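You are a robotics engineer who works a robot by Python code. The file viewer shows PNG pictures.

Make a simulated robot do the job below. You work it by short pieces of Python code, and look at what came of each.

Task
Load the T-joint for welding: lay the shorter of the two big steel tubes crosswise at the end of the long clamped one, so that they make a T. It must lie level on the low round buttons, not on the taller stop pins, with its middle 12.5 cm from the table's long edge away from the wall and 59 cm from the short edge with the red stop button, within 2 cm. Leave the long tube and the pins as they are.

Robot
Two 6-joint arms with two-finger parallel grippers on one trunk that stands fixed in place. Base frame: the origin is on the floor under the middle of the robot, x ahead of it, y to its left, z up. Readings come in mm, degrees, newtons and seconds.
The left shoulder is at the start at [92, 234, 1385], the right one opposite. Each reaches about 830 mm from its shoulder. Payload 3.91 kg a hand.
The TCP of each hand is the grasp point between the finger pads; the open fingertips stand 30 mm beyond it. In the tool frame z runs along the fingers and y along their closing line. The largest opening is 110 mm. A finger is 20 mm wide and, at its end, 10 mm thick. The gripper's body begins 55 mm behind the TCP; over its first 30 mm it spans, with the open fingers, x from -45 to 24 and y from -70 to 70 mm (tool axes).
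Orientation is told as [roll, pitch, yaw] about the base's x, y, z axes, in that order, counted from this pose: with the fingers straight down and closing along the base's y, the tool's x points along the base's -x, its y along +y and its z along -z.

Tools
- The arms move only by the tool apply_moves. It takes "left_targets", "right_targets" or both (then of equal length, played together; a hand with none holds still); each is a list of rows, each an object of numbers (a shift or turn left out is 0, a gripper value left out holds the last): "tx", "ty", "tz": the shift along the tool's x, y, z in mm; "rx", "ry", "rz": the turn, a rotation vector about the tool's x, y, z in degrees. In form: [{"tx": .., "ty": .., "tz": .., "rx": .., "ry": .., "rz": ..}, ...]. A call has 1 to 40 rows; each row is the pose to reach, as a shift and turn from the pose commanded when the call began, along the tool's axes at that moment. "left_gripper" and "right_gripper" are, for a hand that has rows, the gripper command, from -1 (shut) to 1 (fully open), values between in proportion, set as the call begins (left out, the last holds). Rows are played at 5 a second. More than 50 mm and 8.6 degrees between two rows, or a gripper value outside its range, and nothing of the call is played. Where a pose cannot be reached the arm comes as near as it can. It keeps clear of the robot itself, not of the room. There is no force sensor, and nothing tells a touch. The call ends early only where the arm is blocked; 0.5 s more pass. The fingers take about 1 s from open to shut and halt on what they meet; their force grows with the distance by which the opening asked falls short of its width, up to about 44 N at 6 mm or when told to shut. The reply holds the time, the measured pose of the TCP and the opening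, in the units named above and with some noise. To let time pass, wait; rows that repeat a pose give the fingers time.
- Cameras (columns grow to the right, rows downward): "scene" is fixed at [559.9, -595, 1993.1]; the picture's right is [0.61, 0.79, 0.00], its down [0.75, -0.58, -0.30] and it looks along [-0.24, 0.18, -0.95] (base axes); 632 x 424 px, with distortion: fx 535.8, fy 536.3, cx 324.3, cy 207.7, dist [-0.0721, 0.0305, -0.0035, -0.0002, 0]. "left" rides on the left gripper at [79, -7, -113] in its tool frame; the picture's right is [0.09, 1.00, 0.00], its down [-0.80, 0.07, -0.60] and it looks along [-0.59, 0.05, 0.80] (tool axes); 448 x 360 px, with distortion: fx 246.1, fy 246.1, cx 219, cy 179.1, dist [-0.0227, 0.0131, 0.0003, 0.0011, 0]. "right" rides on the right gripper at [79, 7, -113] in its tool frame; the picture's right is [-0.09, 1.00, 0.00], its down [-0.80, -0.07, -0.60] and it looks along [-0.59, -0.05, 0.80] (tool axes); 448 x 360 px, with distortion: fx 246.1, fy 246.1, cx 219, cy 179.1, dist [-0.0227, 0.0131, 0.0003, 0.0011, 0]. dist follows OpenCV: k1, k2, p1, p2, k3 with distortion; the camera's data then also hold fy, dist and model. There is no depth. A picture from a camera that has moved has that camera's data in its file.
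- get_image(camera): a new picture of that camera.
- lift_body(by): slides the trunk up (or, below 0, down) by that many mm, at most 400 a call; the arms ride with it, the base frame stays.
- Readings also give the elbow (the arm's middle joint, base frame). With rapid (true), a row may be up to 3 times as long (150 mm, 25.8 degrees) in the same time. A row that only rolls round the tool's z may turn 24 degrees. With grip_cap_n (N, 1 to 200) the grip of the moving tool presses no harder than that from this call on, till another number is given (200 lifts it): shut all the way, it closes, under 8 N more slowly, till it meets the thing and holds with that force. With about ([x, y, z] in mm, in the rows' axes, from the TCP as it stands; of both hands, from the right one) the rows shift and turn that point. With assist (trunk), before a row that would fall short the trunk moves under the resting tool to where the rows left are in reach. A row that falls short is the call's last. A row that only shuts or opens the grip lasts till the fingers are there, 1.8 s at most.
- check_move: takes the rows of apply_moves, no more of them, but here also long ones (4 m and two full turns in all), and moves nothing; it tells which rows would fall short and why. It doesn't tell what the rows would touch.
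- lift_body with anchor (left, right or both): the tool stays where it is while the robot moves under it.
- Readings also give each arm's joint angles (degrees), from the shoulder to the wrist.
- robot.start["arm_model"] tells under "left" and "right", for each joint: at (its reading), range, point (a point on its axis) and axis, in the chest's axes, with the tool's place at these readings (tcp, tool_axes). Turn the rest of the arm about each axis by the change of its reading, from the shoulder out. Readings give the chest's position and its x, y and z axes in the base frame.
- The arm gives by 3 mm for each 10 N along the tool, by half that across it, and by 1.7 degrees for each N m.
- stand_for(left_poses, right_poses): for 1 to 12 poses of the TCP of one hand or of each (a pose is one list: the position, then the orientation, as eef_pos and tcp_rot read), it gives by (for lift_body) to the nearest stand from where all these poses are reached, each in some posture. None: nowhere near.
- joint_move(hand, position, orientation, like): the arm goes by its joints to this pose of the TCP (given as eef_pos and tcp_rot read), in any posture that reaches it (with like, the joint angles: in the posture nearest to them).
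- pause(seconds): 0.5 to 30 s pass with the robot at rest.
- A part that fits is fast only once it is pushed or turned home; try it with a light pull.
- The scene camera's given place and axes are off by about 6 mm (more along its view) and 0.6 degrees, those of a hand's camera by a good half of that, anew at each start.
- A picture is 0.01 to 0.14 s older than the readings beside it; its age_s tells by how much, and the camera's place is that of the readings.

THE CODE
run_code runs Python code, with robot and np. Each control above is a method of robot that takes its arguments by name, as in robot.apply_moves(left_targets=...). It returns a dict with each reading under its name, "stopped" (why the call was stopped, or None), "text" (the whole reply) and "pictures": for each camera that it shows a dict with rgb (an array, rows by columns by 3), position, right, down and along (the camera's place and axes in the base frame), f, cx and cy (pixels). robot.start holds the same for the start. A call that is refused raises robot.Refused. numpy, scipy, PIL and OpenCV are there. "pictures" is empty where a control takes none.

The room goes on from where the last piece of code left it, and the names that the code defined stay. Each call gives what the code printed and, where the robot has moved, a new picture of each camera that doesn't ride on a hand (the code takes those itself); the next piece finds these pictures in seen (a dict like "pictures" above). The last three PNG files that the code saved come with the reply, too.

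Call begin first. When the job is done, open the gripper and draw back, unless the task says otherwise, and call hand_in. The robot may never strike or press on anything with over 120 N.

Request:
begin()

```text
The code runs in /workdir/runs/start0.
clock: 0.0
left_eef_pos: [640.3, 233.8, 980.8]
left_tcp_rot: [0.0, 0.0, 0.1]
left_gripper_width: 110.0
left_joint angles: [44.0, 8.7, 0.0, 56.0, 10.4, -98.8, 5.6]
left_elbow: [349.2, 257.7, 1148.1]
right_eef_pos: [313.3, -360.3, 1183.9]
right_tcp_rot: [0.1, 0.2, 0.2]
right_gripper_width: 109.9
right_joint angles: [-29.1, 138.8, 0.0, 139.1, -80.8, 34.3, -130.1]
right_elbow: [183.0, -475.0, 1612.7]
trunk travel left (down, up): [-875.0, 65.0]
chest position: [5.0, -1.3, 1380.2]
chest axes: [[1.0, 0.0004, -0.0039], [-0.0004, 1.0, 0.001], [0.0039, -0.001, 1.0]]
at 0 s; pictures: scene
```

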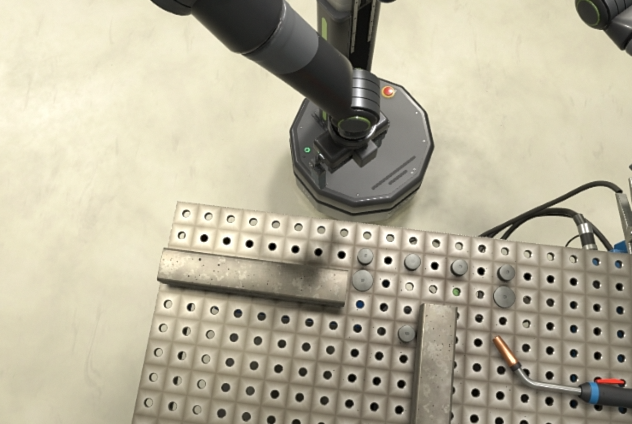

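```python
import numpy as np, cv2, json
from PIL import Image
print({k:v for k,v in robot.start.items() if k not in('pictures',)})
def save(p,name,s=2):
    im=Image.fromarray(p['rgb']); im=im.resize((im.width*s,im.height*s),Image.LANCZOS); im.save(name)
for c in ['scene','left','right']:
    r=robot.get_image(camera=c)
    p=r['pictures'][c]
    print(c,{k:v for k,v in p.items() if k!='rgb'})
    save(p,c+'.png')
```

```text
{'stopped': None, 'text': 'clock: 0.0\nleft_eef_pos: [640.3, 233.8, 980.8]\nleft_tcp_rot: [0.0, 0.0, 0.1]\nleft_gripper_width: 110.0\nleft_joint angles: [44.0, 8.7, 0.0, 56.0, 10.4, -98.8, 5.6]\nleft_elbow: [349.2, 257.7, 1148.1]\nright_eef_pos: [313.3, -360.3, 1183.9]\nright_tcp_rot: [0.1, 0.2, 0.2]\nright_gripper_width: 109.9\nright_joint angles: [-29.1, 138.8, 0.0, 139.1, -80.8, 34.3, -130.1]\nright_elbow: [183.0, -475.0, 1612.7]\ntrunk travel left (down, up): [-875.0, 65.0]\nchest position: [5.0, -1.3, 1380.2]\nchest axes: [[1.0, 0.0004, -0.0039], [-0.0004, 1.0, 0.001], [0.0039, -0.001, 1.0]]', 'clock': 0.0, 'left_eef_pos': [640.3, 233.8, 980.8], 'left_tcp_rot': [0.0, 0.0, 0.1], 'left_gripper_width': 110.0, 'left_joint angles': [44.0, 8.7, 0.0, 56.0, 10.4, -98.8, 5.6], 'left_elbow': [349.2, 257.7, 1148.1], 'right_eef_pos': [313.3, -360.3, 1183.9], 'right_tcp_rot': [0.1, 0.2, 0.2], 'right_gripper_width': 109.9, 'right_joint angles': [-29.1, 138.8, 0.0, 139.1, -80.8, 34.3, -130.1], 'right_elbow': [183.0, -475.0, 1612.7], 'trunk travel left (down, up)': [-875.0, 65.0], 'chest position': [5.0, -1.3, 1380.2], 'chest axes': [[1.0, 0.0004, -0.0039], [-0.0004, 1.0, 0.001], [0.0039, -0.001, 1.0]], 'arm_model': {'left': {'at': [43.96, 8.74, 0.0, 55.97, 10.4, -98.77, 5.61], 'range': [[-66.0, 170.0], [-23.0, 147.0], [0.0, 0.0], [2.0, 144.0], [-164.0, 164.0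], [-115.0, 115.0], [-172.0, 172.0]], 'point': [[74.6, 166.4, 0.3], [86.6, 235.2, 5.0], [159.4, 243.8, -70.1], [343.7, 260.6, -231.9], [438.4, 255.0, -236.6], [632.1, 236.1, -205.1], [632.5, 236.0, -260.1]], 'axis': [[0.001, -0.9692, -0.2464], [0.7171, -0.1711, 0.6756], [0.0, 0.0, 0.0], [-0.0668, -0.9818, -0.1777], [-0.9826, 0.0957, -0.1594], [-0.097, -0.9953, 0.0005], [-0.007, 0.0011, 1.0]], 'slides': [False, False, False, False, False, False, False], 'tcp': [633.4, 235.9, -395.1], 'tool_axes': [[-1.0, -0.0008, -0.007], [-0.0008, 1.0, -0.0011], [0.007, -0.0011, -1.0]]}, 'right': {'at': [-29.06, 138.79, 0.0, 139.08, -80.83, 34.32, -130.13], 'range': [[-66.0, 170.0], [-23.0, 147.0], [0.0, 0.0], [2.0, 144.0], [-164.0, 164.0], [-115.0, 115.0], [-172.0, 172.0]], 'point': [[74.6, -163.6, 0.6], [66.1, -233.1, 2.8], [94.7, -304.0, 74.7], [178.9, -472.0, 233.2], [229.9, -442.6, 158.7], [302.5, -357.5, -3.7], [302.8, -357.5, -58.7]], 'axis': [[-0.001, -0.9687, 0.2484], [-0.8759, 0.1207, 0.4671], [0.0, 0.0, 0.0], [0.3983, 0.7272, 0.5591], [0.368, 0.4316, -0.8236], [-0.766, 0.6428, -0.0054], [0.0068, -0.0003, -1.0]], 'slides': [False, False, False, False, False, False, False], 'tcp': [303.7, -357.6, -193.7], 'tool_axes': [[-1.0, -0.0023, -0.0068], [-0.0023, 1.0, -0.0003], [0.0068, -0.0003, -1.0]]}}}
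scene {'position': array([ 559.9, -595. , 1993.1]), 'right': array([0.6123, 0.7906, 0.    ]), 'down': array([ 0.7546, -0.5844, -0.2983]), 'along': array([-0.2358,  0.1826, -0.9545]), 'f': 535.8, 'cx': 324.3, 'cy': 207.7, 'fy': 536.3, 'dist': array([-0.0721,  0.0305, -0.0035, -0.0002,  0.    ]), 'model': 'radial', 'age_s': 0.044}
left {'position': array([ 562.8,  227.1, 1092.3]), 'right': array([-0.0882,  0.9961,  0.0021]), 'down': array([0.802 , 0.0698, 0.5931]), 'along': array([ 0.5907,  0.054 , -0.8051]), 'f': 246.1, 'cx': 219.0, 'cy': 179.1, 'fy': 246.1, 'dist': array([-0.0227,  0.0131,  0.0003,  0.0011,  0.    ]), 'model': 'radial', 'age_s': 0.016}
right {'position': array([ 235.2, -351. , 1295.7]), 'right': array([0.0851, 0.9964, 0.002 ]), 'down': array([ 0.8021, -0.0697,  0.5931]), 'along': array([ 0.591 , -0.0488, -0.8051]), 'f': 246.1, 'cx': 219.0, 'cy': 179.1, 'fy': 246.1, 'dist': array([-0.0227,  0.0131,  0.0003,  0.0011,  0.    ]), 'model': 'radial', 'age_s': 0.02}
at 0 s; pictures: scene.png, left.png, right.png
```

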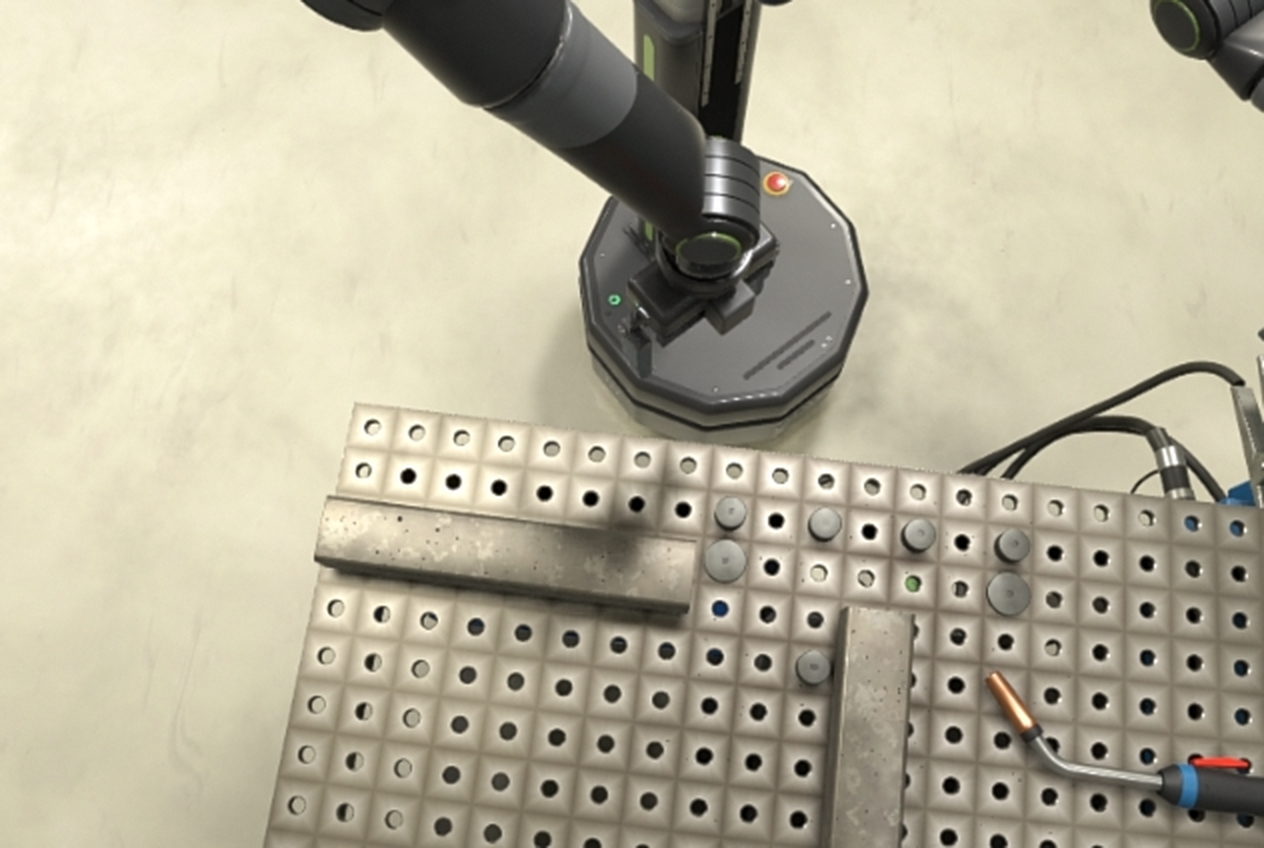

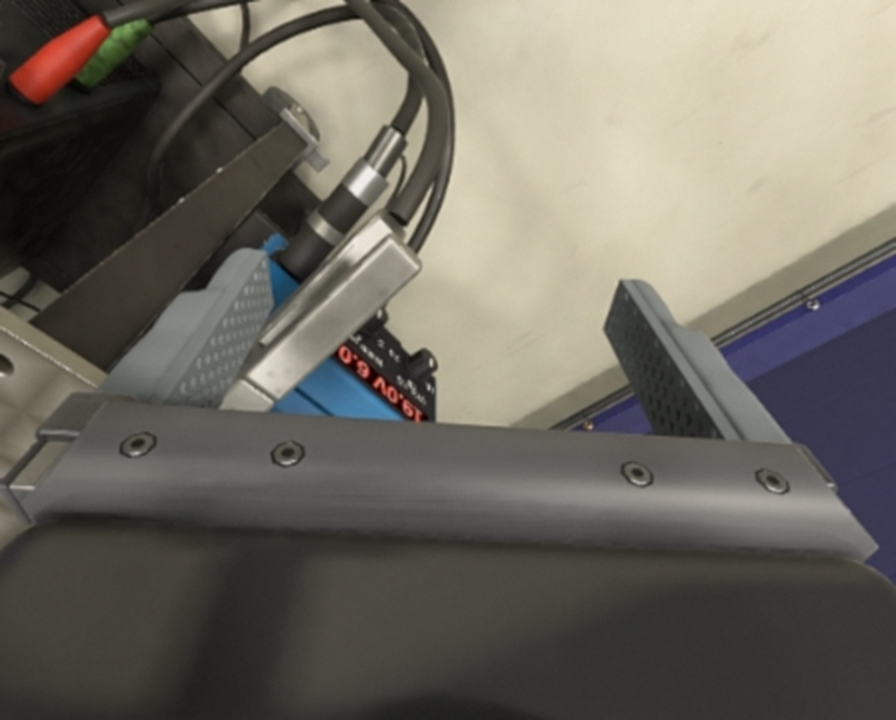

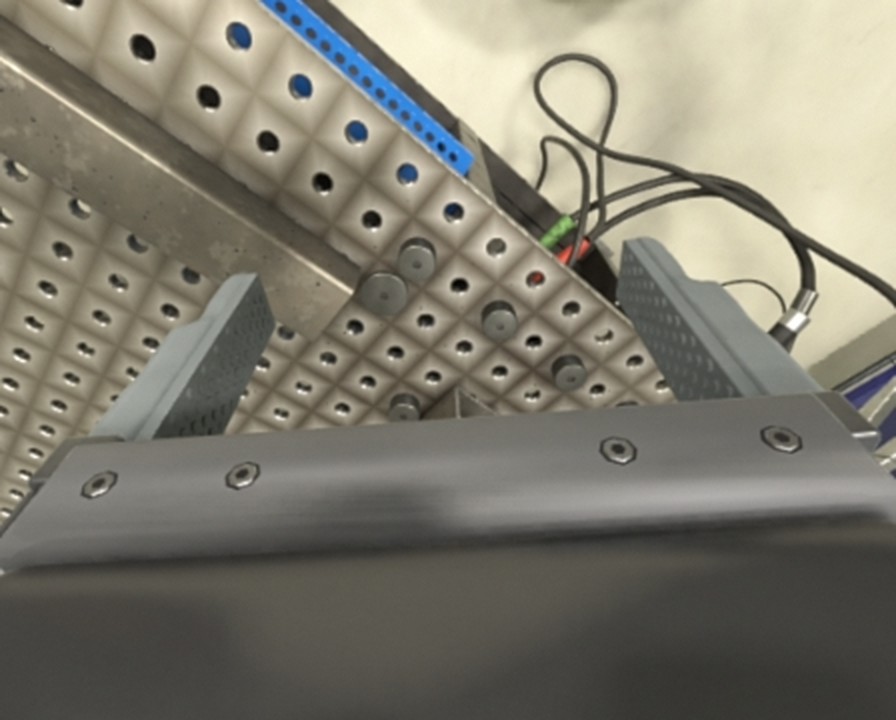

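```python
from scipy.spatial.transform import Rotation as Rot
from scipy.optimize import least_squares
def K(p): return np.array([[p['f'],0,p['cx']],[0,p.get('fy',p['f']),p['cy']],[0,0,1.]])
def Rc(p):
    M=np.array([p['right'],p['down'],p['along']],float)
    U,_,Vt=np.linalg.svd(M); return U@Vt
def ray(p,uv):
    uv=np.array(uv,float).reshape(-1,1,2)
    n=cv2.undistortPoints(uv,K(p),np.array(p['dist'],float)).reshape(-1,2)
    d=np.c_[n,np.ones(len(n))]@Rc(p)
    return d/np.linalg.norm(d,axis=1)[:,None]
def onz(p,uv,z):
    d=ray(p,uv); o=np.array(p['position'],float)
    return o+d*((z-o[2])/d[:,2])[:,None]
def proj(p,X):
    X=np.array(X,float).reshape(-1,3)
    Xc=(X-p['position'])@Rc(p).T
    return cv2.projectPoints(Xc,np.zeros(3),np.zeros(3),K(p),np.array(p['dist'],float))[0].reshape(-1,2)
def tri(obs):
    A=np.zeros((3,3));b=np.zeros(3)
    for p,uv in obs:
        d=ray(p,uv)[0];M=np.eye(3)-np.outer(d,d);A+=M;b+=M@p['position']
    X=np.linalg.solve(A,b)
    return X,[np.round(proj(p,X)[0]-uv,1) for p,uv in obs]
def pic(c):
    return robot.get_image(camera=c)['pictures'][c]
def crop(p,box,name,s=4):
    im=Image.fromarray(p['rgb']).crop(box); im=im.resize((im.width*s,im.height*s),Image.BICUBIC); im.save(name)
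S0=pic('scene');R0=pic('right');L0=pic('left')
np.set_printoptions(suppress=True,precision=1,linewidth=150)
h=lambda u,v:((u+.5)/2-.5,(v+.5)/2-.5)
for z in [800,850,900,950]:
    a=onz(S0,[h(372,427),h(1237,528),h(297,804)],z)
    print(z,a,np.linalg.norm(a[1]-a[0])/19,np.linalg.norm(a[2]-a[0])/8)
print(tri([(S0,h(730,512)),(R0,h(417,257))]))
print(tri([(S0,h(725,560)),(R0,h(383,293))]))
print(tri([(S0,h(824,523)),(R0,h(500,320))]))
print(tri([(S0,h(776,521)),(R0,h(459,286))]))
print(tri([(S0,h(637,504)),(R0,h(322,183))]))
crop(S0,(330,230,560,370),'c.png',5)
```

```text
800 [[  77.9 -631.1  800. ]
 [ 788.3   85.5  800. ]
 [ 378.5 -928.9  800. ]] 53.10762767053789 52.88753099998513
850 [[  98.1 -629.6  850. ]
 [ 778.7   57.   850. ]
 [ 386.1 -914.9  850. ]] 50.882012564069946 50.671139624577165
900 [[ 118.3 -628.1  900. ]
 [ 769.2   28.5  900. ]
 [ 393.7 -900.9  900. ]] 48.65639745760201 48.45474824916918
950 [[ 138.5 -626.6  950. ]
 [ 759.6   -0.1  950. ]
 [ 401.3 -886.9  950. ]] 46.43078235113408 46.23835687376119
(array([ 421.7, -383.2,  887.5]), [array([-1.1,  0.3]), array([1.2, 0.5])])
(array([ 457.5, -419.2,  883.9]), [array([-1.4,  0.3]), array([1.4, 0.6])])
(array([ 492.6, -311.5,  889.1]), [array([-0.3,  0.2]), array([0.4, 0.1])])
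(array([ 458.6, -348.2,  878. ]), [array([-0.7,  0.2]), array([0.8, 0.2])])
(array([ 352.6, -454.8,  881. ]), [array([-1.5, -0.1]), array([1.7, 1.1])])
at 0 s; pictures: c.png
```

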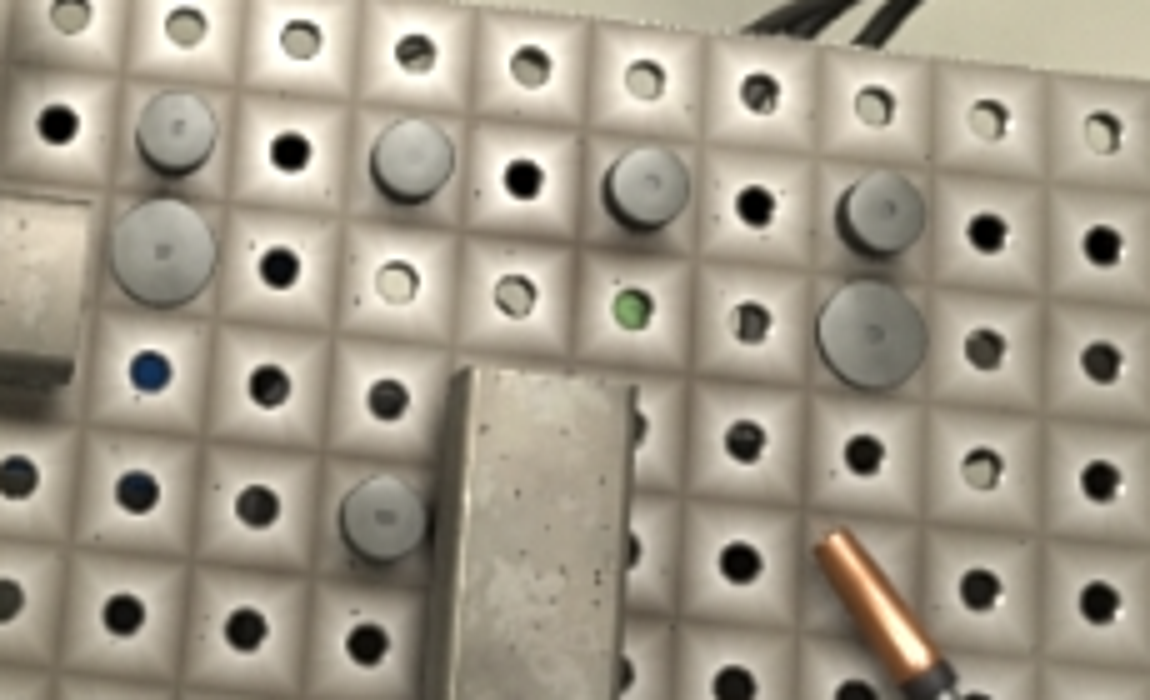

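```python
def tframe(z,x0,y0,th):
    return np.array([x0,y0,z]),np.array([np.cos(th),np.sin(th),0]),np.array([np.sin(th),-np.cos(th),0])
pts={(0,0):(372,427),(19,0):(1237,528),(0,8):(297,804),(9,1):(776,521),(6,1):(637,504),(1,1):(408,476),(15,1):(1054,553),(19,1):(1239,573),(13,4):(956,685),(10,7):(802,768),(3,8):(443,826),(19,4):(1241,716),(8,3):(719,608),(15,7):(1049,797)}
def f(x):
    o,u,v=tframe(*x)
    return np.concatenate([proj(S0,o+u*(25+50*i)+v*(25+50*j))[0]-h(*p) for (i,j),p in pts.items()])
s=least_squares(f,[870,70,-630,.78]);print(s.x,np.degrees(s.x[3]),s.fun.reshape(-1,2))
```

```text
[ 858.1   66.2 -625.     0.8] 45.64562428050956 [[ 1.8 -1.2]
 [-3.  -4.7]
 [ 3.5 -2.5]
 [ 0.  -3.2]
 [ 0.6 -2.4]
 [ 1.8 -1.4]
 [-1.3 -4.3]
 [-3.2 -4.7]
 [-0.7 -4.8]
 [-0.8 20.7]
 [ 3.1 -3.6]
 [-1.8 -5.8]
 [ 1.  -3.2]
 [-1.3 19.4]]
at 0 s; pictures: none, as the robot has not moved
```

```python
pts.pop((10,7));pts.pop((15,7));pts[(10,6)]=(802,768);pts[(15,6)]=(1049,797)
s=least_squares(f,[870,70,-630,.78]);print(s.x,np.degrees(s.x[3]),s.fun.reshape(-1,2).T)
TF=s.x.copy()
def T2B(u,v,w=0,tf=None):
    o,U,V=tframe(*(TF if tf is None else tf)); return o+U*u+V*v+np.array([0,0,w])
def B2T(X,tf=None):
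    o,U,V=tframe(*(TF if tf is None else tf)); X=np.array(X,float)-o; return np.stack([X@U,X@V,X[...,2]],-1)
for w in (50,60,70):
  print(w,B2T(onz(S0,[h(329,497),h(315,556),h(697,541),h(688,606),h(848,607),h(914,614),h(833,845),h(899,845)],TF[0]+w)))
crop(S0,(140,220,380,330),'c.png',5)
```

```text
[ 869.2   70.1 -628.7    0.8] 45.205005479404676 [[ 0.1 -0.2 -0.3  0.  -0.1  0.   0.3 -0.5 -0.2  0.   0.3  0.4  0.3 -0.1]
 [-0.3  0.   0.4 -0.2 -0.  -0.1 -0.   0.3 -0.1  0.   0.3  0.1 -0.1 -0.4]]
50 [[ 10.6 118.7  50. ]
 [  9.  180.9  50. ]
 [392.5 116.8  50. ]
 [390.8 183.3  50. ]
 [549.9 165.2  50. ]
 [616.4 164.5  50. ]
 [552.9 392.1  50. ]
 [615.3 385.1  50. ]]
60 [[ 14.  120.6  60. ]
 [ 12.3 182.2  60. ]
 [392.2 118.7  60. ]
 [390.6 184.6  60. ]
 [548.2 166.7  60. ]
 [614.1 166.   60. ]
 [551.2 391.4  60. ]
 [613.  384.5  60. ]]
70 [[ 17.3 122.5  70. ]
 [ 15.7 183.6  70. ]
 [392.  120.6  70. ]
 [390.4 185.9  70. ]
 [546.6 168.2  70. ]
 [611.8 167.5  70. ]
 [549.5 390.8  70. ]
 [610.7 383.9  70. ]]
at 0 s; pictures: c.png
```

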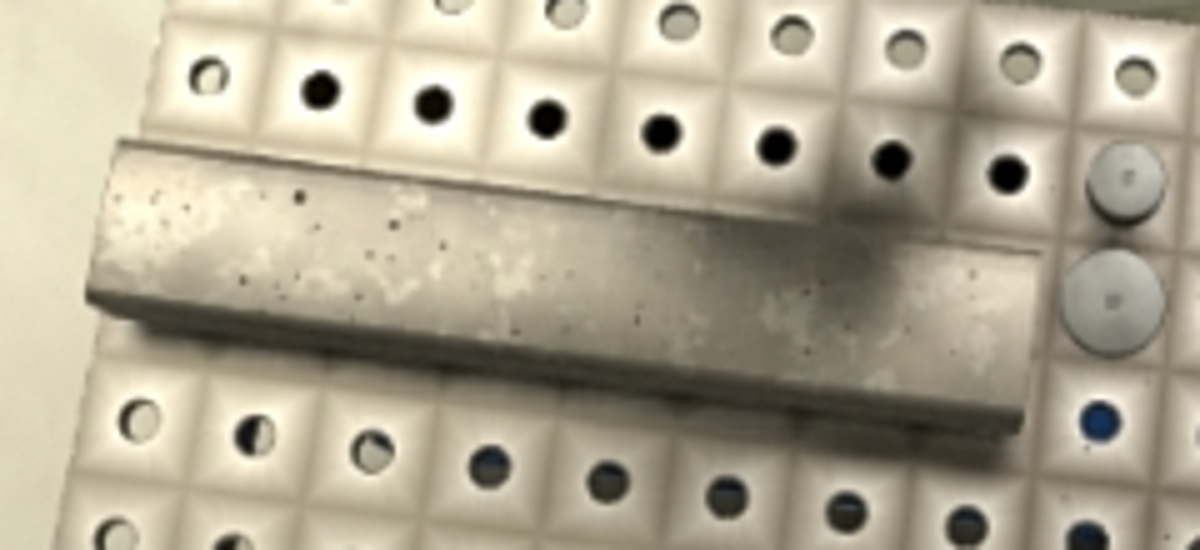

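```python
RZ0=np.diag([-1.,1,-1])
def rpy2R(r): return Rot.from_euler('xyz',r,degrees=True).as_matrix()@RZ0
def R2rpy(R): return Rot.from_matrix(R@RZ0).as_euler('xyz',degrees=True)
last=robot.get_image(camera='scene')
print([k for k in last])
def state(hand='right'):
    r=robot.get_image(camera=hand); return np.array(r[hand+'_eef_pos']),rpy2R(r[hand+'_tcp_rot'])
CMD={'right':(np.array([313.3,-360.3,1183.9]),rpy2R([0.1,0.2,0.2])),'left':(np.array([640.3,233.8,980.8]),rpy2R([0,0,0.1]))}
def mkrows(hand,way,step=30,astep=6):
    p0,Rb=CMD[hand]; pp,Rp=p0,Rb; rows=[]
    for p,R in way:
        p=np.array(p,float)
        dv=Rot.from_matrix(Rp.T@R).as_rotvec()
        n=int(max(1,np.ceil(np.linalg.norm(p-pp)/step),np.ceil(np.degrees(np.linalg.norm(dv))/astep)))
        for k in range(1,n+1):
            q=pp+(p-pp)*k/n; Q=Rp@Rot.from_rotvec(dv*k/n).as_matrix()
            t=Rb.T@(q-p0); rv=np.degrees(Rot.from_matrix(Rb.T@Q).as_rotvec())
            rows.append(dict(zip(['tx','ty','tz','rx','ry','rz'],map(float,list(t)+list(rv)))))
        pp,Rp=p,R
    return rows
def show(r,hand='right'):
    print('t',r['clock'],'stopped',r['stopped'],'pos',r[hand+'_eef_pos'],'T',B2T(r[hand+'_eef_pos']),'rot',r[hand+'_tcp_rot'],'w',r[hand+'_gripper_width'],'j',r[hand+'_joint angles'],'elbow',r[hand+'_elbow'],'chest',r['chest position'])
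def check(way,hand='right'):
    r=robot.check_move(**{hand+'_targets':mkrows(hand,way,45,8)}); print(r['text']); return r
def go(way,hand='right',step=30,astep=6,grip=None,**kw):
    rows=mkrows(hand,way,step,astep)
    a={hand+'_targets':rows}; a.update(kw)
    if grip is not None: a[hand+'_gripper']=grip
    r=robot.apply_moves(**a); show(r,hand)
    p,R=way[-1]; m=np.array(r[hand+'_eef_pos'])
    if r['stopped'] or np.linalg.norm(m-p)>8:
        print('!!',r['text']); CMD[hand]=(m,rpy2R(r[hand+'_tcp_rot']))
    else: CMD[hand]=(np.array(p,float),R)
    return r
TH=np.degrees(TF[3])
for yaw in (TH,TH-180):
    print(yaw)
    check([(T2B(203,152,250),rpy2R([0,0,yaw])),(T2B(203,152,30),rpy2R([0,0,yaw])),(T2B(203,152,130),rpy2R([0,0,yaw])),(T2B(590,125,130),rpy2R([0,0,yaw])),(T2B(590,125,40),rpy2R([0,0,yaw]))])
```

```text
['stopped', 'text', 'taken', 'pictures']
45.205005479404676
right hand would fall short: row 2, 3, 4, 5, 6, 7, 8, 9, 10, 11, 12, 13, 14, 15, 16, 17, 18, 19, 20, 21, 22, 23, 24, 25 (row 2: the arm can't take that pose from this posture; short by 21.0 mm and 4.0 degrees; another posture of the arm reaches the last pose; with assist the robot looks for a place from which the rows are in reach)
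-134.7949945205953
right hand would fall short: row 5, 6, 7, 8, 9, 10, 11, 12, 13, 14, 15, 16, 17, 18, 36 (row 5: the arm can't take that pose from this posture; short by 13.0 mm and 8.0 degrees; another posture of the arm reaches the last pose; with assist the robot looks for a place from which the rows are in reach)
at 0 s; pictures: scene
```

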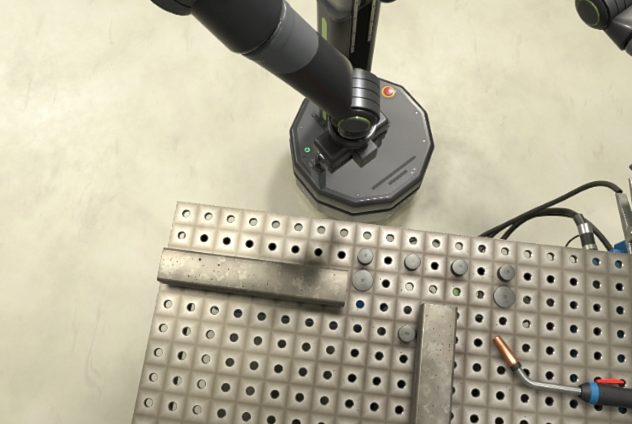

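```python
AM=robot.start['arm_model']
def fk(q,hand='right',chest=(5.0,-1.3,1380.2),pts=False):
    m=AM[hand]; R=np.eye(3); t=np.zeros(3); P=[]
    for i in range(7):
        a=np.array(m['axis'][i]); p=np.array(m['point'][i]); P.append(R@p+t)
        if i==2: continue
        Q=Rot.from_rotvec(a/np.linalg.norm(a)*np.radians(q[i]-m['at'][i])).as_matrix()
        t=t+R@(p-Q@p); R=R@Q
    C=np.array([[1.0, 0.0004, -0.0039], [-0.0004, 1.0, 0.001], [0.0039, -0.001, 1.0]]).T
    p=C@(R@np.array(m['tcp'])+t)+chest; Rt=C@R@np.array(m['tool_axes']).T
    if pts: return p,Rt,np.array(P)@C.T+chest
    return p,Rt
print(fk(AM['right']['at']))
idx=[0,1,3,4,5,6]
def ik(p,R,q0,hand='right',chest=(5.0,-1.3,1380.2)):
    rg=np.array(AM[hand]['range'])[idx]
    def full(x): q=np.zeros(7);q[idx]=x;return q
    def f(x):
        a,B=fk(full(x),hand,np.array(chest)); return np.r_[a-p,300*Rot.from_matrix(B.T@R).as_rotvec()]
    s=least_squares(f,np.clip(np.array(q0)[idx],rg[:,0]+.01,rg[:,1]-.01),bounds=(rg[:,0],rg[:,1]),max_nfev=60)
    return full(s.x),np.linalg.norm(s.fun)
def allik(p,R,hand='right',chest=(5.0,-1.3,1380.2),n=25):
    rg=np.array(AM[hand]['range']); out=[]; rs=np.random.RandomState(0)
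    for k in range(n):
        q,e=ik(p,R,rs.uniform(rg[:,0],rg[:,1]),hand,chest)
        if e<1 and not any(np.abs(q-o).max()<2 for o in out): out.append(q)
    return out
for cz in (1380,1445):
 for yaw in (TH,TH-180):
  for P in [(203,152,30),(203,152,200),(590,125,200),(590,125,40)]:
    for q in allik(T2B(*P),rpy2R([0,0,yaw]),chest=(5,-1.3,cz),n=14):
        print(cz,round(yaw),P,q,fk(q,chest=np.array((5,-1.3,cz)),pts=True)[2][3])
```

```text
(array([ 308.1, -358.6, 1185. ]), array([[-1., -0.,  0.],
       [-0.,  1.,  0.],
       [-0.,  0., -1.]]))
1380 45 (203, 152, 30) [  -9.3   54.3    0.    78.8 -123.5   74.7  123.1] [  53.4 -519.1 1176.5]
1380 45 (203, 152, 30) [ -9.3  54.3   0.   78.8  56.5 -74.6 -56.9] [  53.3 -519.1 1176.6]
1380 45 (203, 152, 200) [-23.4  88.2   0.   98.1 -94.   67.7 137.5] [  52.6 -584.4 1370.5]
1380 45 (203, 152, 200) [-23.4  88.2   0.   98.1  86.1 -67.6 -42.5] [  52.6 -584.4 1370.7]
1380 45 (590, 125, 40) [ 30.6  13.4   0.   63.5  13.5 -93.9 -43.8] [ 283.7 -300.6 1099. ]
1380 -135 (203, 152, 30) [  -9.3   54.3    0.    78.8 -123.5   74.7  -57. ] [  53.5 -519.1 1176.5]
1380 -135 (203, 152, 30) [ -9.3  54.3   0.   78.8  56.5 -74.6 123.1] [  53.4 -519.1 1176.6]
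1380 -135 (203, 152, 200) [-23.4  88.2   0.   98.1 -94.   67.7 -42.5] [  52.6 -584.4 1370.4]
1380 -135 (203, 152, 200) [-23.4  88.2   0.   98.1  86.1 -67.7 137.5] [  52.6 -584.4 1370.6]
1380 -135 (203, 152, 200) [-61.8 125.8   0.   96.  -47.6  27.  -61.4] [ 186.9 -537.5 1511.3]
1380 -135 (590, 125, 40) [ 30.6  13.4   0.   63.5  13.5 -93.9 136.2] [ 283.8 -300.7 1099. ]
1445 45 (203, 152, 30) [  -4.6   46.3    0.    66.  -129.6   69.4  115.3] [  74.3 -488.2 1202.9]
1445 45 (203, 152, 30) [ -4.6  46.3   0.   66.   50.4 -69.4 -64.6] [  74.2 -488.2 1202.9]
1445 45 (203, 152, 200) [ -16.    71.8    0.    92.9 -108.4   75.4  133.6] [  42.4 -566.8 1338.3]
1445 45 (203, 152, 200) [-16.   71.8   0.   92.9  71.6 -75.4 -46.4] [  42.3 -566.8 1338.4]
1445 45 (590, 125, 200) [  33.    16.4    0.    77.7 -162.9  110.2  139.7] [ 296.2 -316.1 1177.1]
1445 45 (590, 125, 200) [  33.    16.3    0.    77.8   17.1 -110.2  -40.3] [ 296.1 -316.1 1177.1]
1445 45 (590, 125, 40) [ 32.2  11.8   0.   48.2  12.4 -80.3 -45.9] [ 292.  -290.  1167.5]
1445 -135 (203, 152, 30) [  -4.6   46.3    0.    66.  -129.6   69.4  -64.7] [  74.4 -488.2 1202.9]
1445 -135 (203, 152, 30) [ -4.6  46.3   0.   66.   50.4 -69.4 115.3] [  74.3 -488.2 1202.9]
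1445 -135 (203, 152, 200) [ -16.    71.8    0.    92.8 -108.4   75.4  -46.4] [  42.4 -566.8 1338.3]
1445 -135 (203, 152, 200) [-16.   71.8   0.   92.9  71.6 -75.4 133.6] [  42.4 -566.8 1338.3]
1445 -135 (590, 125, 200) [  33.    16.4    0.    77.7 -162.9  110.2  -40.3] [ 296.2 -316.2 1177.2]
1445 -135 (590, 125, 200) [  33.    16.4    0.    77.8   17.1 -110.2  139.7] [ 296.2 -316.2 1177.1]
1445 -135 (590, 125, 40) [ 32.2  11.8   0.   48.1  12.4 -80.2 134. ] [ 292.  -290.1 1167.5]
at 0 s; pictures: none, as the robot has not moved
```

```python
r=robot.lift_body(by=55); show(r); show(r,'left')
for hd in ('left','right'): CMD[hd]=(np.array(r[hd+'_eef_pos']),rpy2R(r[hd+'_tcp_rot']))
way=[((640,234,1130),rpy2R([0,0,0])),((660,200,1280),rpy2R([0,-35,-25]))]
c=check(way,'left')
```

```text
t 1.3 stopped None pos [313.5, -359.9, 1236.9] T [362.3 -16.7 367.7] rot [0.1, 0.3, 0.2] w 109.9 j [-28.9, 138.7, 0.0, 139.0, -80.4, 34.5, -130.5] elbow [184.3, -475.9, 1667.1] chest [6.3, -1.4, 1432.6]
t 1.3 stopped None pos [642.0, 233.8, 1035.4] T [1015.  -201.9  166.2] rot [0.1, 0.1, 0.1] w 110.0 j [44.1, 8.7, 0.0, 56.0, 10.4, -99.0, 5.7] elbow [349.3, 259.2, 1203.2] chest [6.3, -1.4, 1432.6]
every row is in reach
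at 1 s; pictures: scene
```

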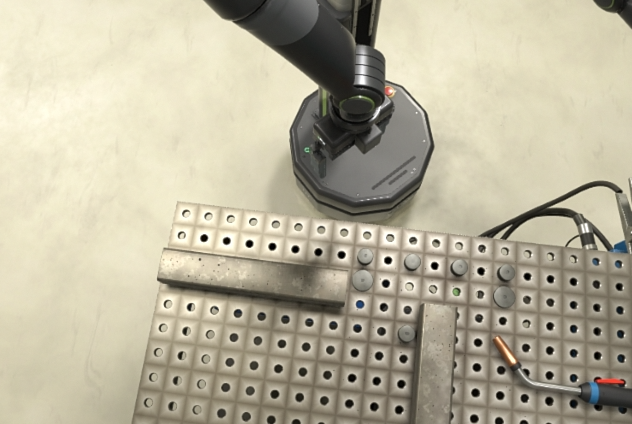

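```python
r=go(way,'left',step=25,astep=5)
L1=pic('left');save(L1,'l.png')
```

```text
t 4.4 stopped None pos [658.5, 199.7, 1279.7] T [1002.5 -166.1  410.5] rot [0.3, -35.0, -25.0] w 110.0 j [47.1, 16.4, 0.0, 95.6, 29.0, -105.4, -4.5] elbow [362.4, 299.6, 1227.1] chest [5.3, -1.4, 1433.3]
at 4 s; pictures: scene, l.png
```

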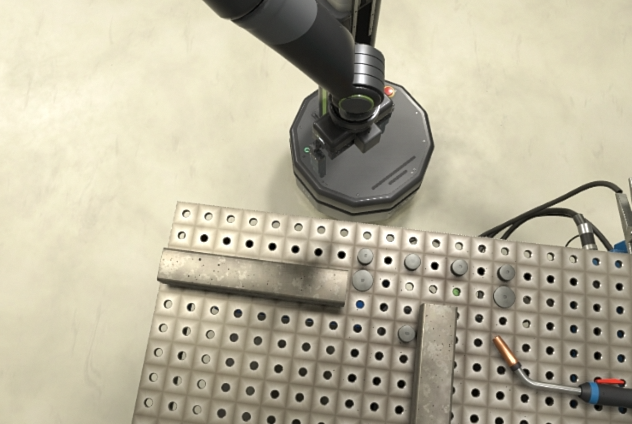

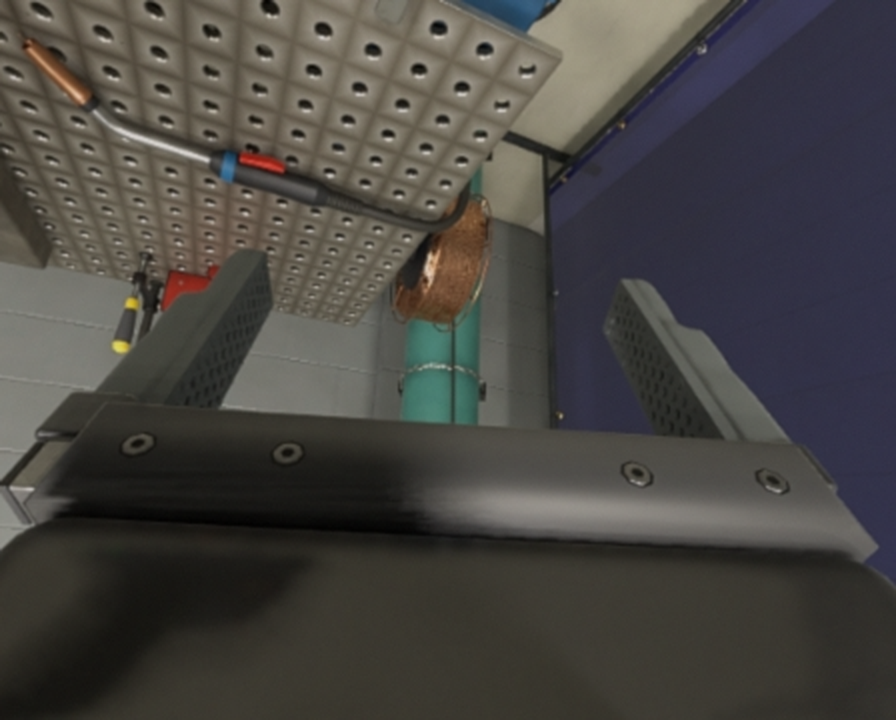

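```python
print(B2T(onz(L1,[h(562,55),h(358,325),h(527,70),h(47,265)],TF[0])))
way=[((640,150,1300),rpy2R([0,-30,-80]))]
c=check(way,'left')
if 'every row' in c['text']:
    r=go(way,'left',step=25,astep=5)
    L2=pic('left');save(L2,'l.png')
```

```text
[[1197.5   12.3    0. ]
 [1205.3  830.4    0. ]
 [1175.6   42.8    0. ]
 [ 558.8  844.7    0. ]]
left hand would fall short: row 7 (row 7: joint 5 at its end (1 is at the shoulder); short by 4.0 mm and 3.0 degrees; no clear posture reaches the last pose from here; it does with the tool turned by [2.0, -13.0, 8.0] degrees about the base axes; with assist the robot looks for a place from which the rows are in reach)
at 4 s; pictures: scene
```

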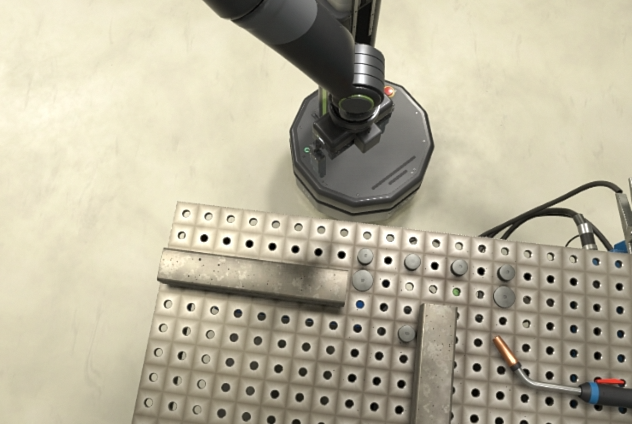

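```python
way=[((680,130,1280),rpy2R([0,-42,-78]))]
c=check(way,'left')
if 'every row' in c['text']:
    r=go(way,'left',step=25,astep=5)
    L2=pic('left');save(L2,'l.png')
```

```text
every row is in reach
t 7.9 stopped None pos [677.8, 131.2, 1279.5] T [ 967.4 -104.2  410.3] rot [0.2, -41.9, -78.1] w 110.0 j [56.7, 16.6, 0.0, 69.0, 58.8, -102.7, -52.2] elbow [398.9, 290.0, 1276.2] chest [5.8, -1.5, 1433.3]
at 8 s; pictures: scene, l.png
```

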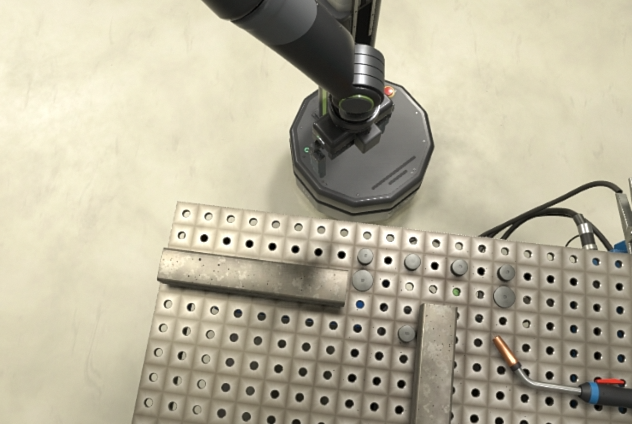

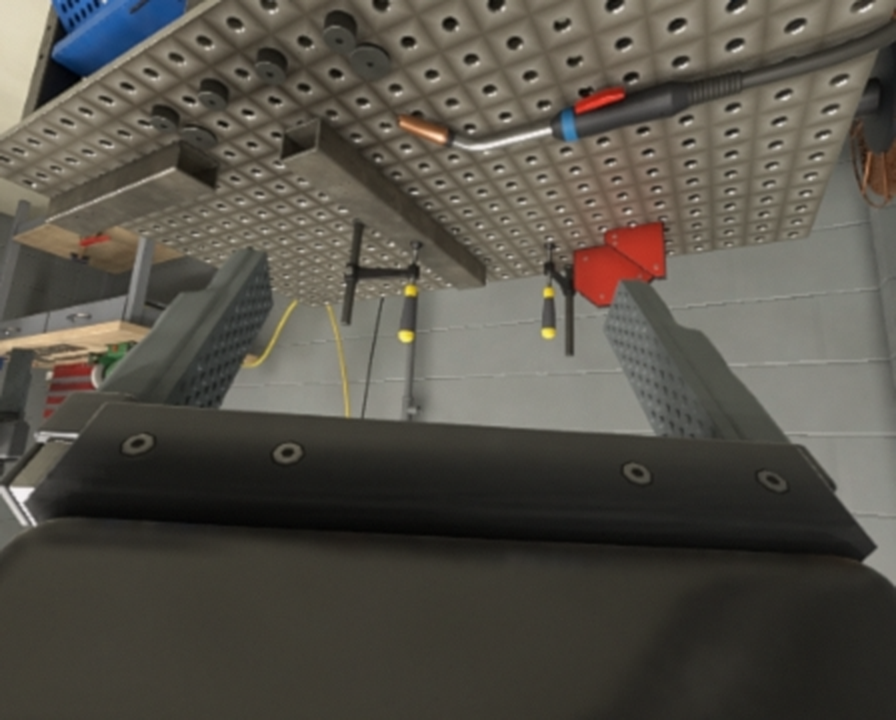

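```python
crop(L1,(190,0,320,130),'a.png',7)
im=Image.fromarray(L2['rgb']).crop((0,0,260,180)).rotate(180).resize((1300,900),Image.BICUBIC); 
a=np.array(im).astype(float); a=255*(a/255)**0.7; Image.fromarray(a.astype(np.uint8)).save('b.png')
```

```text
at 8 s; pictures: a.png, b.png
```

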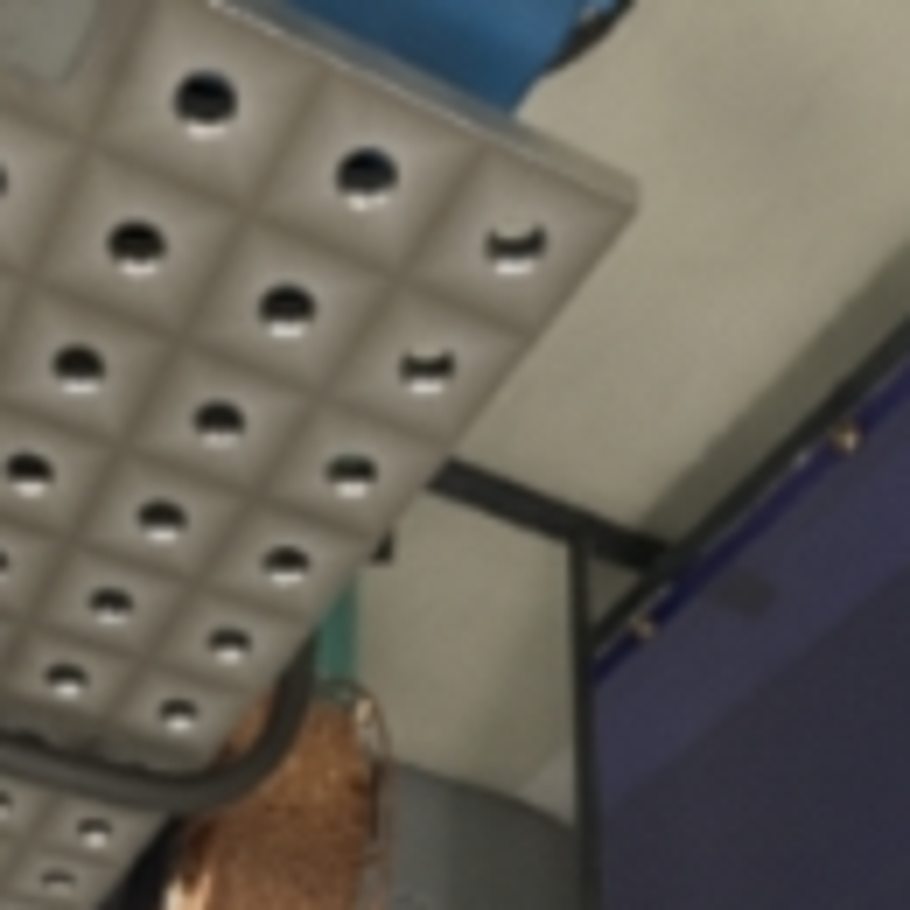

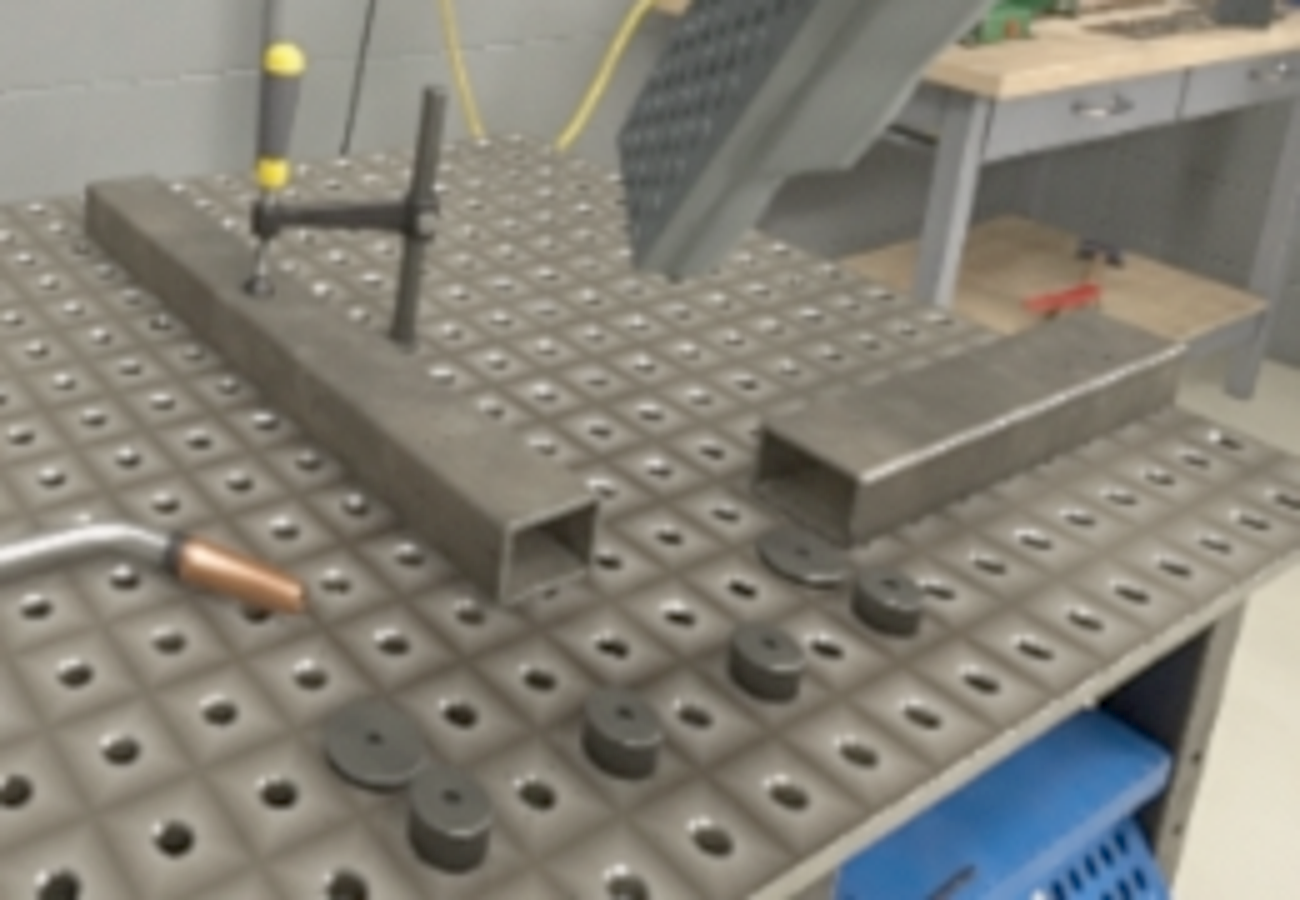

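```python
CH=np.array([5.8,-1.5,1433.3])
qnow=np.array([-28.9,138.7,0,139,-80.4,34.5,-130.5])
pt=T2B(100,120,300);Rt=rpy2R([0,0,TH])
q,e=ik(pt,Rt,[-16,72,0,93,72,-75,-46],chest=CH);print(pt,q,e)
for k in np.linspace(0,1,11):
    p,R,P=fk(qnow+(q-qnow)*k,chest=CH,pts=True);print(p,R[:,2],P[3],P[5])
```

```text
[ 225.7 -642.3 1169.2] [-50.6 107.2   0.   85.5 119.8 -48.9 -68.3] 63.56036639820755
[ 309.  -358.8 1238.6] [ 0.  0. -1.] [ 185.2 -474.  1665.3] [ 308.8 -359.1 1428.6]
[ 333.7 -339.3 1235. ] [ 0.1  0.2 -1. ] [ 182.4 -488.5 1650.5] [ 324.2 -383.6 1419.5]
[ 376.  -338.7 1238.2] [ 0.2  0.4 -0.9] [ 178.1 -502.2 1635.5] [ 336.5 -410.4 1409.7]
[ 423.5 -365.6 1242.6] [ 0.4  0.4 -0.8] [ 172.3 -514.9 1620.4] [ 345.1 -439.5 1399.1]
[ 460.9 -419.8 1242.4] [ 0.6  0.3 -0.8] [ 165.  -526.7 1605.2] [ 349.6 -470.3 1387.9]
[ 475.3 -492.  1233.9] [ 0.7  0.1 -0.7] [ 156.3 -537.3 1590.3] [ 349.8 -502.7 1376.1]
[ 460.5 -567.  1216.1] [ 0.6 -0.2 -0.8] [ 146.2 -546.9 1575.6] [ 345.4 -536.1 1364.1]
[ 419.3 -628.7 1191.6] [ 0.4 -0.3 -0.8] [ 134.8 -555.4 1561.3] [ 336.  -569.9 1352. ]
[ 362.6 -665.5 1165.1] [ 0.2 -0.3 -0.9] [ 122.1 -562.6 1547.5] [ 321.6 -603.8 1340.1]
[ 305.4 -674.3 1142.5] [ 0.  -0.2 -1. ] [ 108.3 -568.6 1534.3] [ 302.1 -637.1 1328.8]
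[ 261.8 -661.1 1129.2] [-0.1  0.  -1. ] [  93.4 -573.3 1521.9] [ 277.5 -669.2 1318.4]
at 8 s; pictures: none, as the robot has not moved
```

```python
for P0 in [(203,152,270),(250,130,280),(300,125,280)]:
    pt=T2B(*P0)
    q,e=ik(pt,Rt,[-16,72,0,93,72,-75,-46],chest=CH);print(P0,pt,q,e)
pt=T2B(250,130,270);q,e=ik(pt,Rt,[-16,72,0,93,72,-75,-46],chest=CH);print(q,e)
for k in np.linspace(0,1,11):
    p,R,P=fk(qnow+(q-qnow)*k,chest=CH,pts=True);print(p,R[:,2],P[3],P[5])
```

```text
(203, 152, 270) [ 321.  -591.8 1139.2] [-28.2  95.3   0.   99.1  92.3 -62.  -42.5] 3.8157572348048586e-13
(250, 130, 280) [ 338.5 -542.9 1149.2] [-18.6  88.9   0.  106.8  84.3 -72.9 -32.3] 5.502115452879324e-13
(300, 125, 280) [ 370.2 -503.9 1149.2] [ -3.9  74.1   0.  109.   73.8 -91.6 -27.8] 3.509233055750733e-13
[-17.2  85.6   0.  106.3  81.6 -75.  -32.7] 2.9502915382255376e-12
[ 309.  -358.8 1238.6] [ 0.  0. -1.] [ 185.2 -474.  1665.3] [ 308.8 -359.1 1428.6]
[ 342.7 -324.6 1246.9] [ 0.1  0.3 -1. ] [ 169.3 -496.  1647.9] [ 317.4 -377.5 1427.6]
[ 391.2 -311.7 1268.9] [ 0.4  0.4 -0.8] [ 153.8 -516.  1628.1] [ 324.5 -396.7 1425.3]
[ 442.6 -328.3 1296. ] [ 0.6  0.5 -0.7] [ 138.7 -533.7 1605.9] [ 330.3 -416.5 1421.4]
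[ 484.3 -373.2 1316.9] [ 0.8  0.3 -0.5] [ 124.4 -549.  1581.7] [ 334.8 -436.6 1415.6]
[ 506.2 -436.8 1321.6] [ 0.9  0.1 -0.5] [ 110.9 -561.7 1555.6] [ 337.9 -456.6 1407.6]
[ 503.6 -503.5 1304.8] [ 0.9 -0.1 -0.5] [  98.4 -571.8 1527.9] [ 339.9 -476.3 1397.2]
[ 478.  -556.4 1268. ] [ 0.7 -0.3 -0.6] [  87.1 -579.2 1498.9] [ 340.7 -495.2 1384.2]
[ 435.7 -582.4 1219.5] [ 0.5 -0.4 -0.8] [  77.1 -583.7 1468.8] [ 340.7 -512.8 1368.6]
[ 386.2 -576.5 1172.2] [ 0.2 -0.3 -0.9] [  68.5 -585.4 1438. ] [ 339.8 -528.9 1350.2]
[ 338.5 -542.9 1139.2] [ 0. -0. -1.] [  61.3 -584.1 1406.7] [ 338.4 -542.8 1329.2]
at 8 s; pictures: none, as the robot has not moved
```

```python
r=robot.joint_move(hand='right',position=[float(x) for x in pt],orientation=[0,0,float(TH)],like=[float(x) for x in q]);show(r)
CMD['right']=(pt,Rt)
R1=pic('right');save(R1,'r.png')
```

```text
t 12.8 stopped None pos [339.0, -541.8, 1139.0] T [251.2 129.6 269.8] rot [0.1, 0.1, 45.0] w 109.9 j [-19.0, 87.4, 0.0, 107.3, 82.5, -73.0, -31.8] elbow [62.2, -584.8, 1417.9] chest [4.5, -2.2, 1434.5]
at 13 s; pictures: scene, r.png
```

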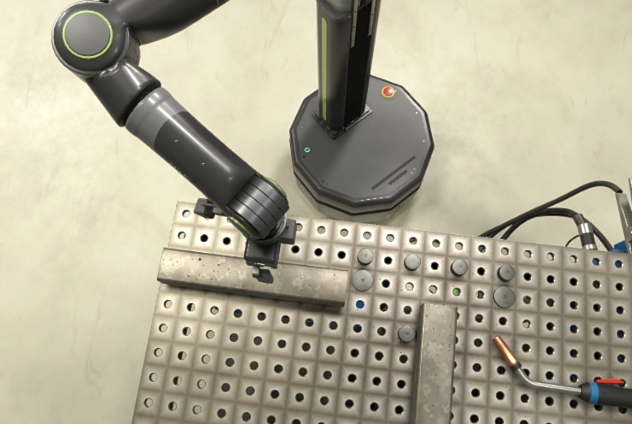

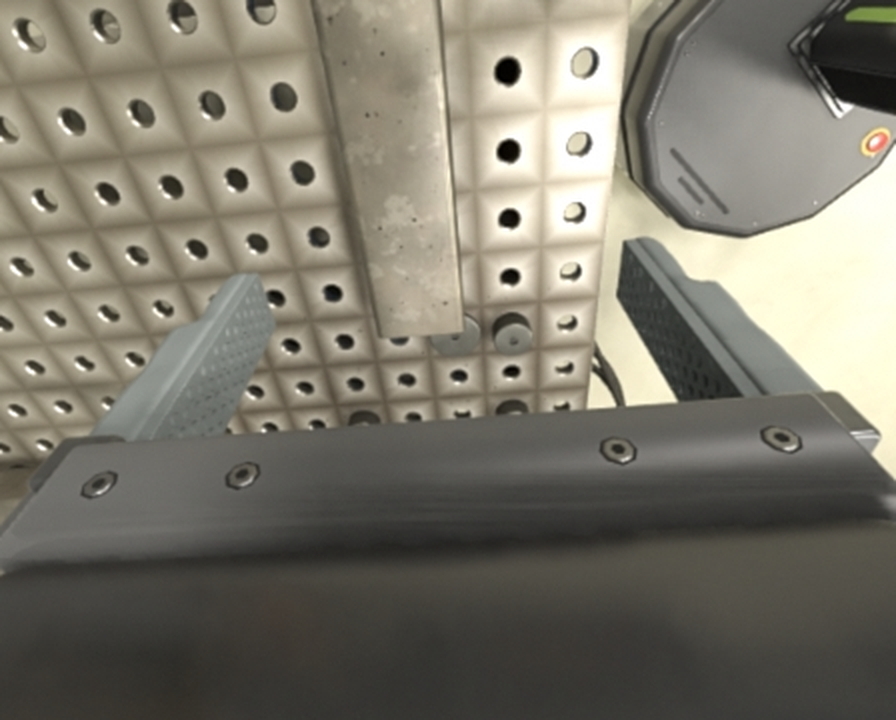

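```python
way=[(T2B(150,180,200),rpy2R([0,0,TH])),(T2B(-70,200,130),rpy2R([0,-10,TH-15]))]
c=check(way)
if 'every row' in c['text']:
    r=go(way,step=25,astep=5)
    R2=pic('right');save(R2,'r.png')
```

```text
right hand would fall short: row 9 (row 9: the arm is stretched; short by 13.0 mm and 1.0 degrees; the last pose is in reach with the trunk moved by -50.0 mm; with assist the robot looks for a place from which the rows are in reach)
at 13 s; pictures: scene
```

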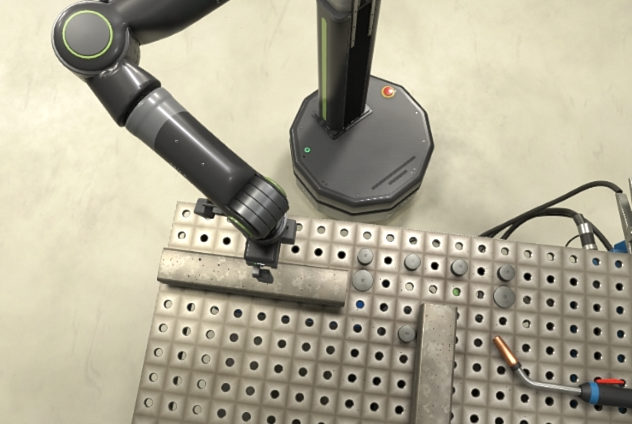

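```python
way=[(T2B(150,150,200),rpy2R([0,0,TH])),(T2B(-60,130,140),rpy2R([0,-5,TH-25]))]
c=check(way)
if 'every row' in c['text']:
    r=go(way,step=25,astep=5)
    R2=pic('right');save(R2,'r.png')
```

```text
every row is in reach
t 16.7 stopped None pos [120.7, -762.3, 1011.2] T [-59.1 130.  142. ] rot [0.1, -5.1, 20.2] w 109.9 j [-38.8, 74.6, 0.0, 56.6, 110.9, -52.1, -77.6] elbow [-24.5, -565.4, 1367.8] chest [3.6, -2.3, 1434.2]
at 17 s; pictures: scene, r.png
```

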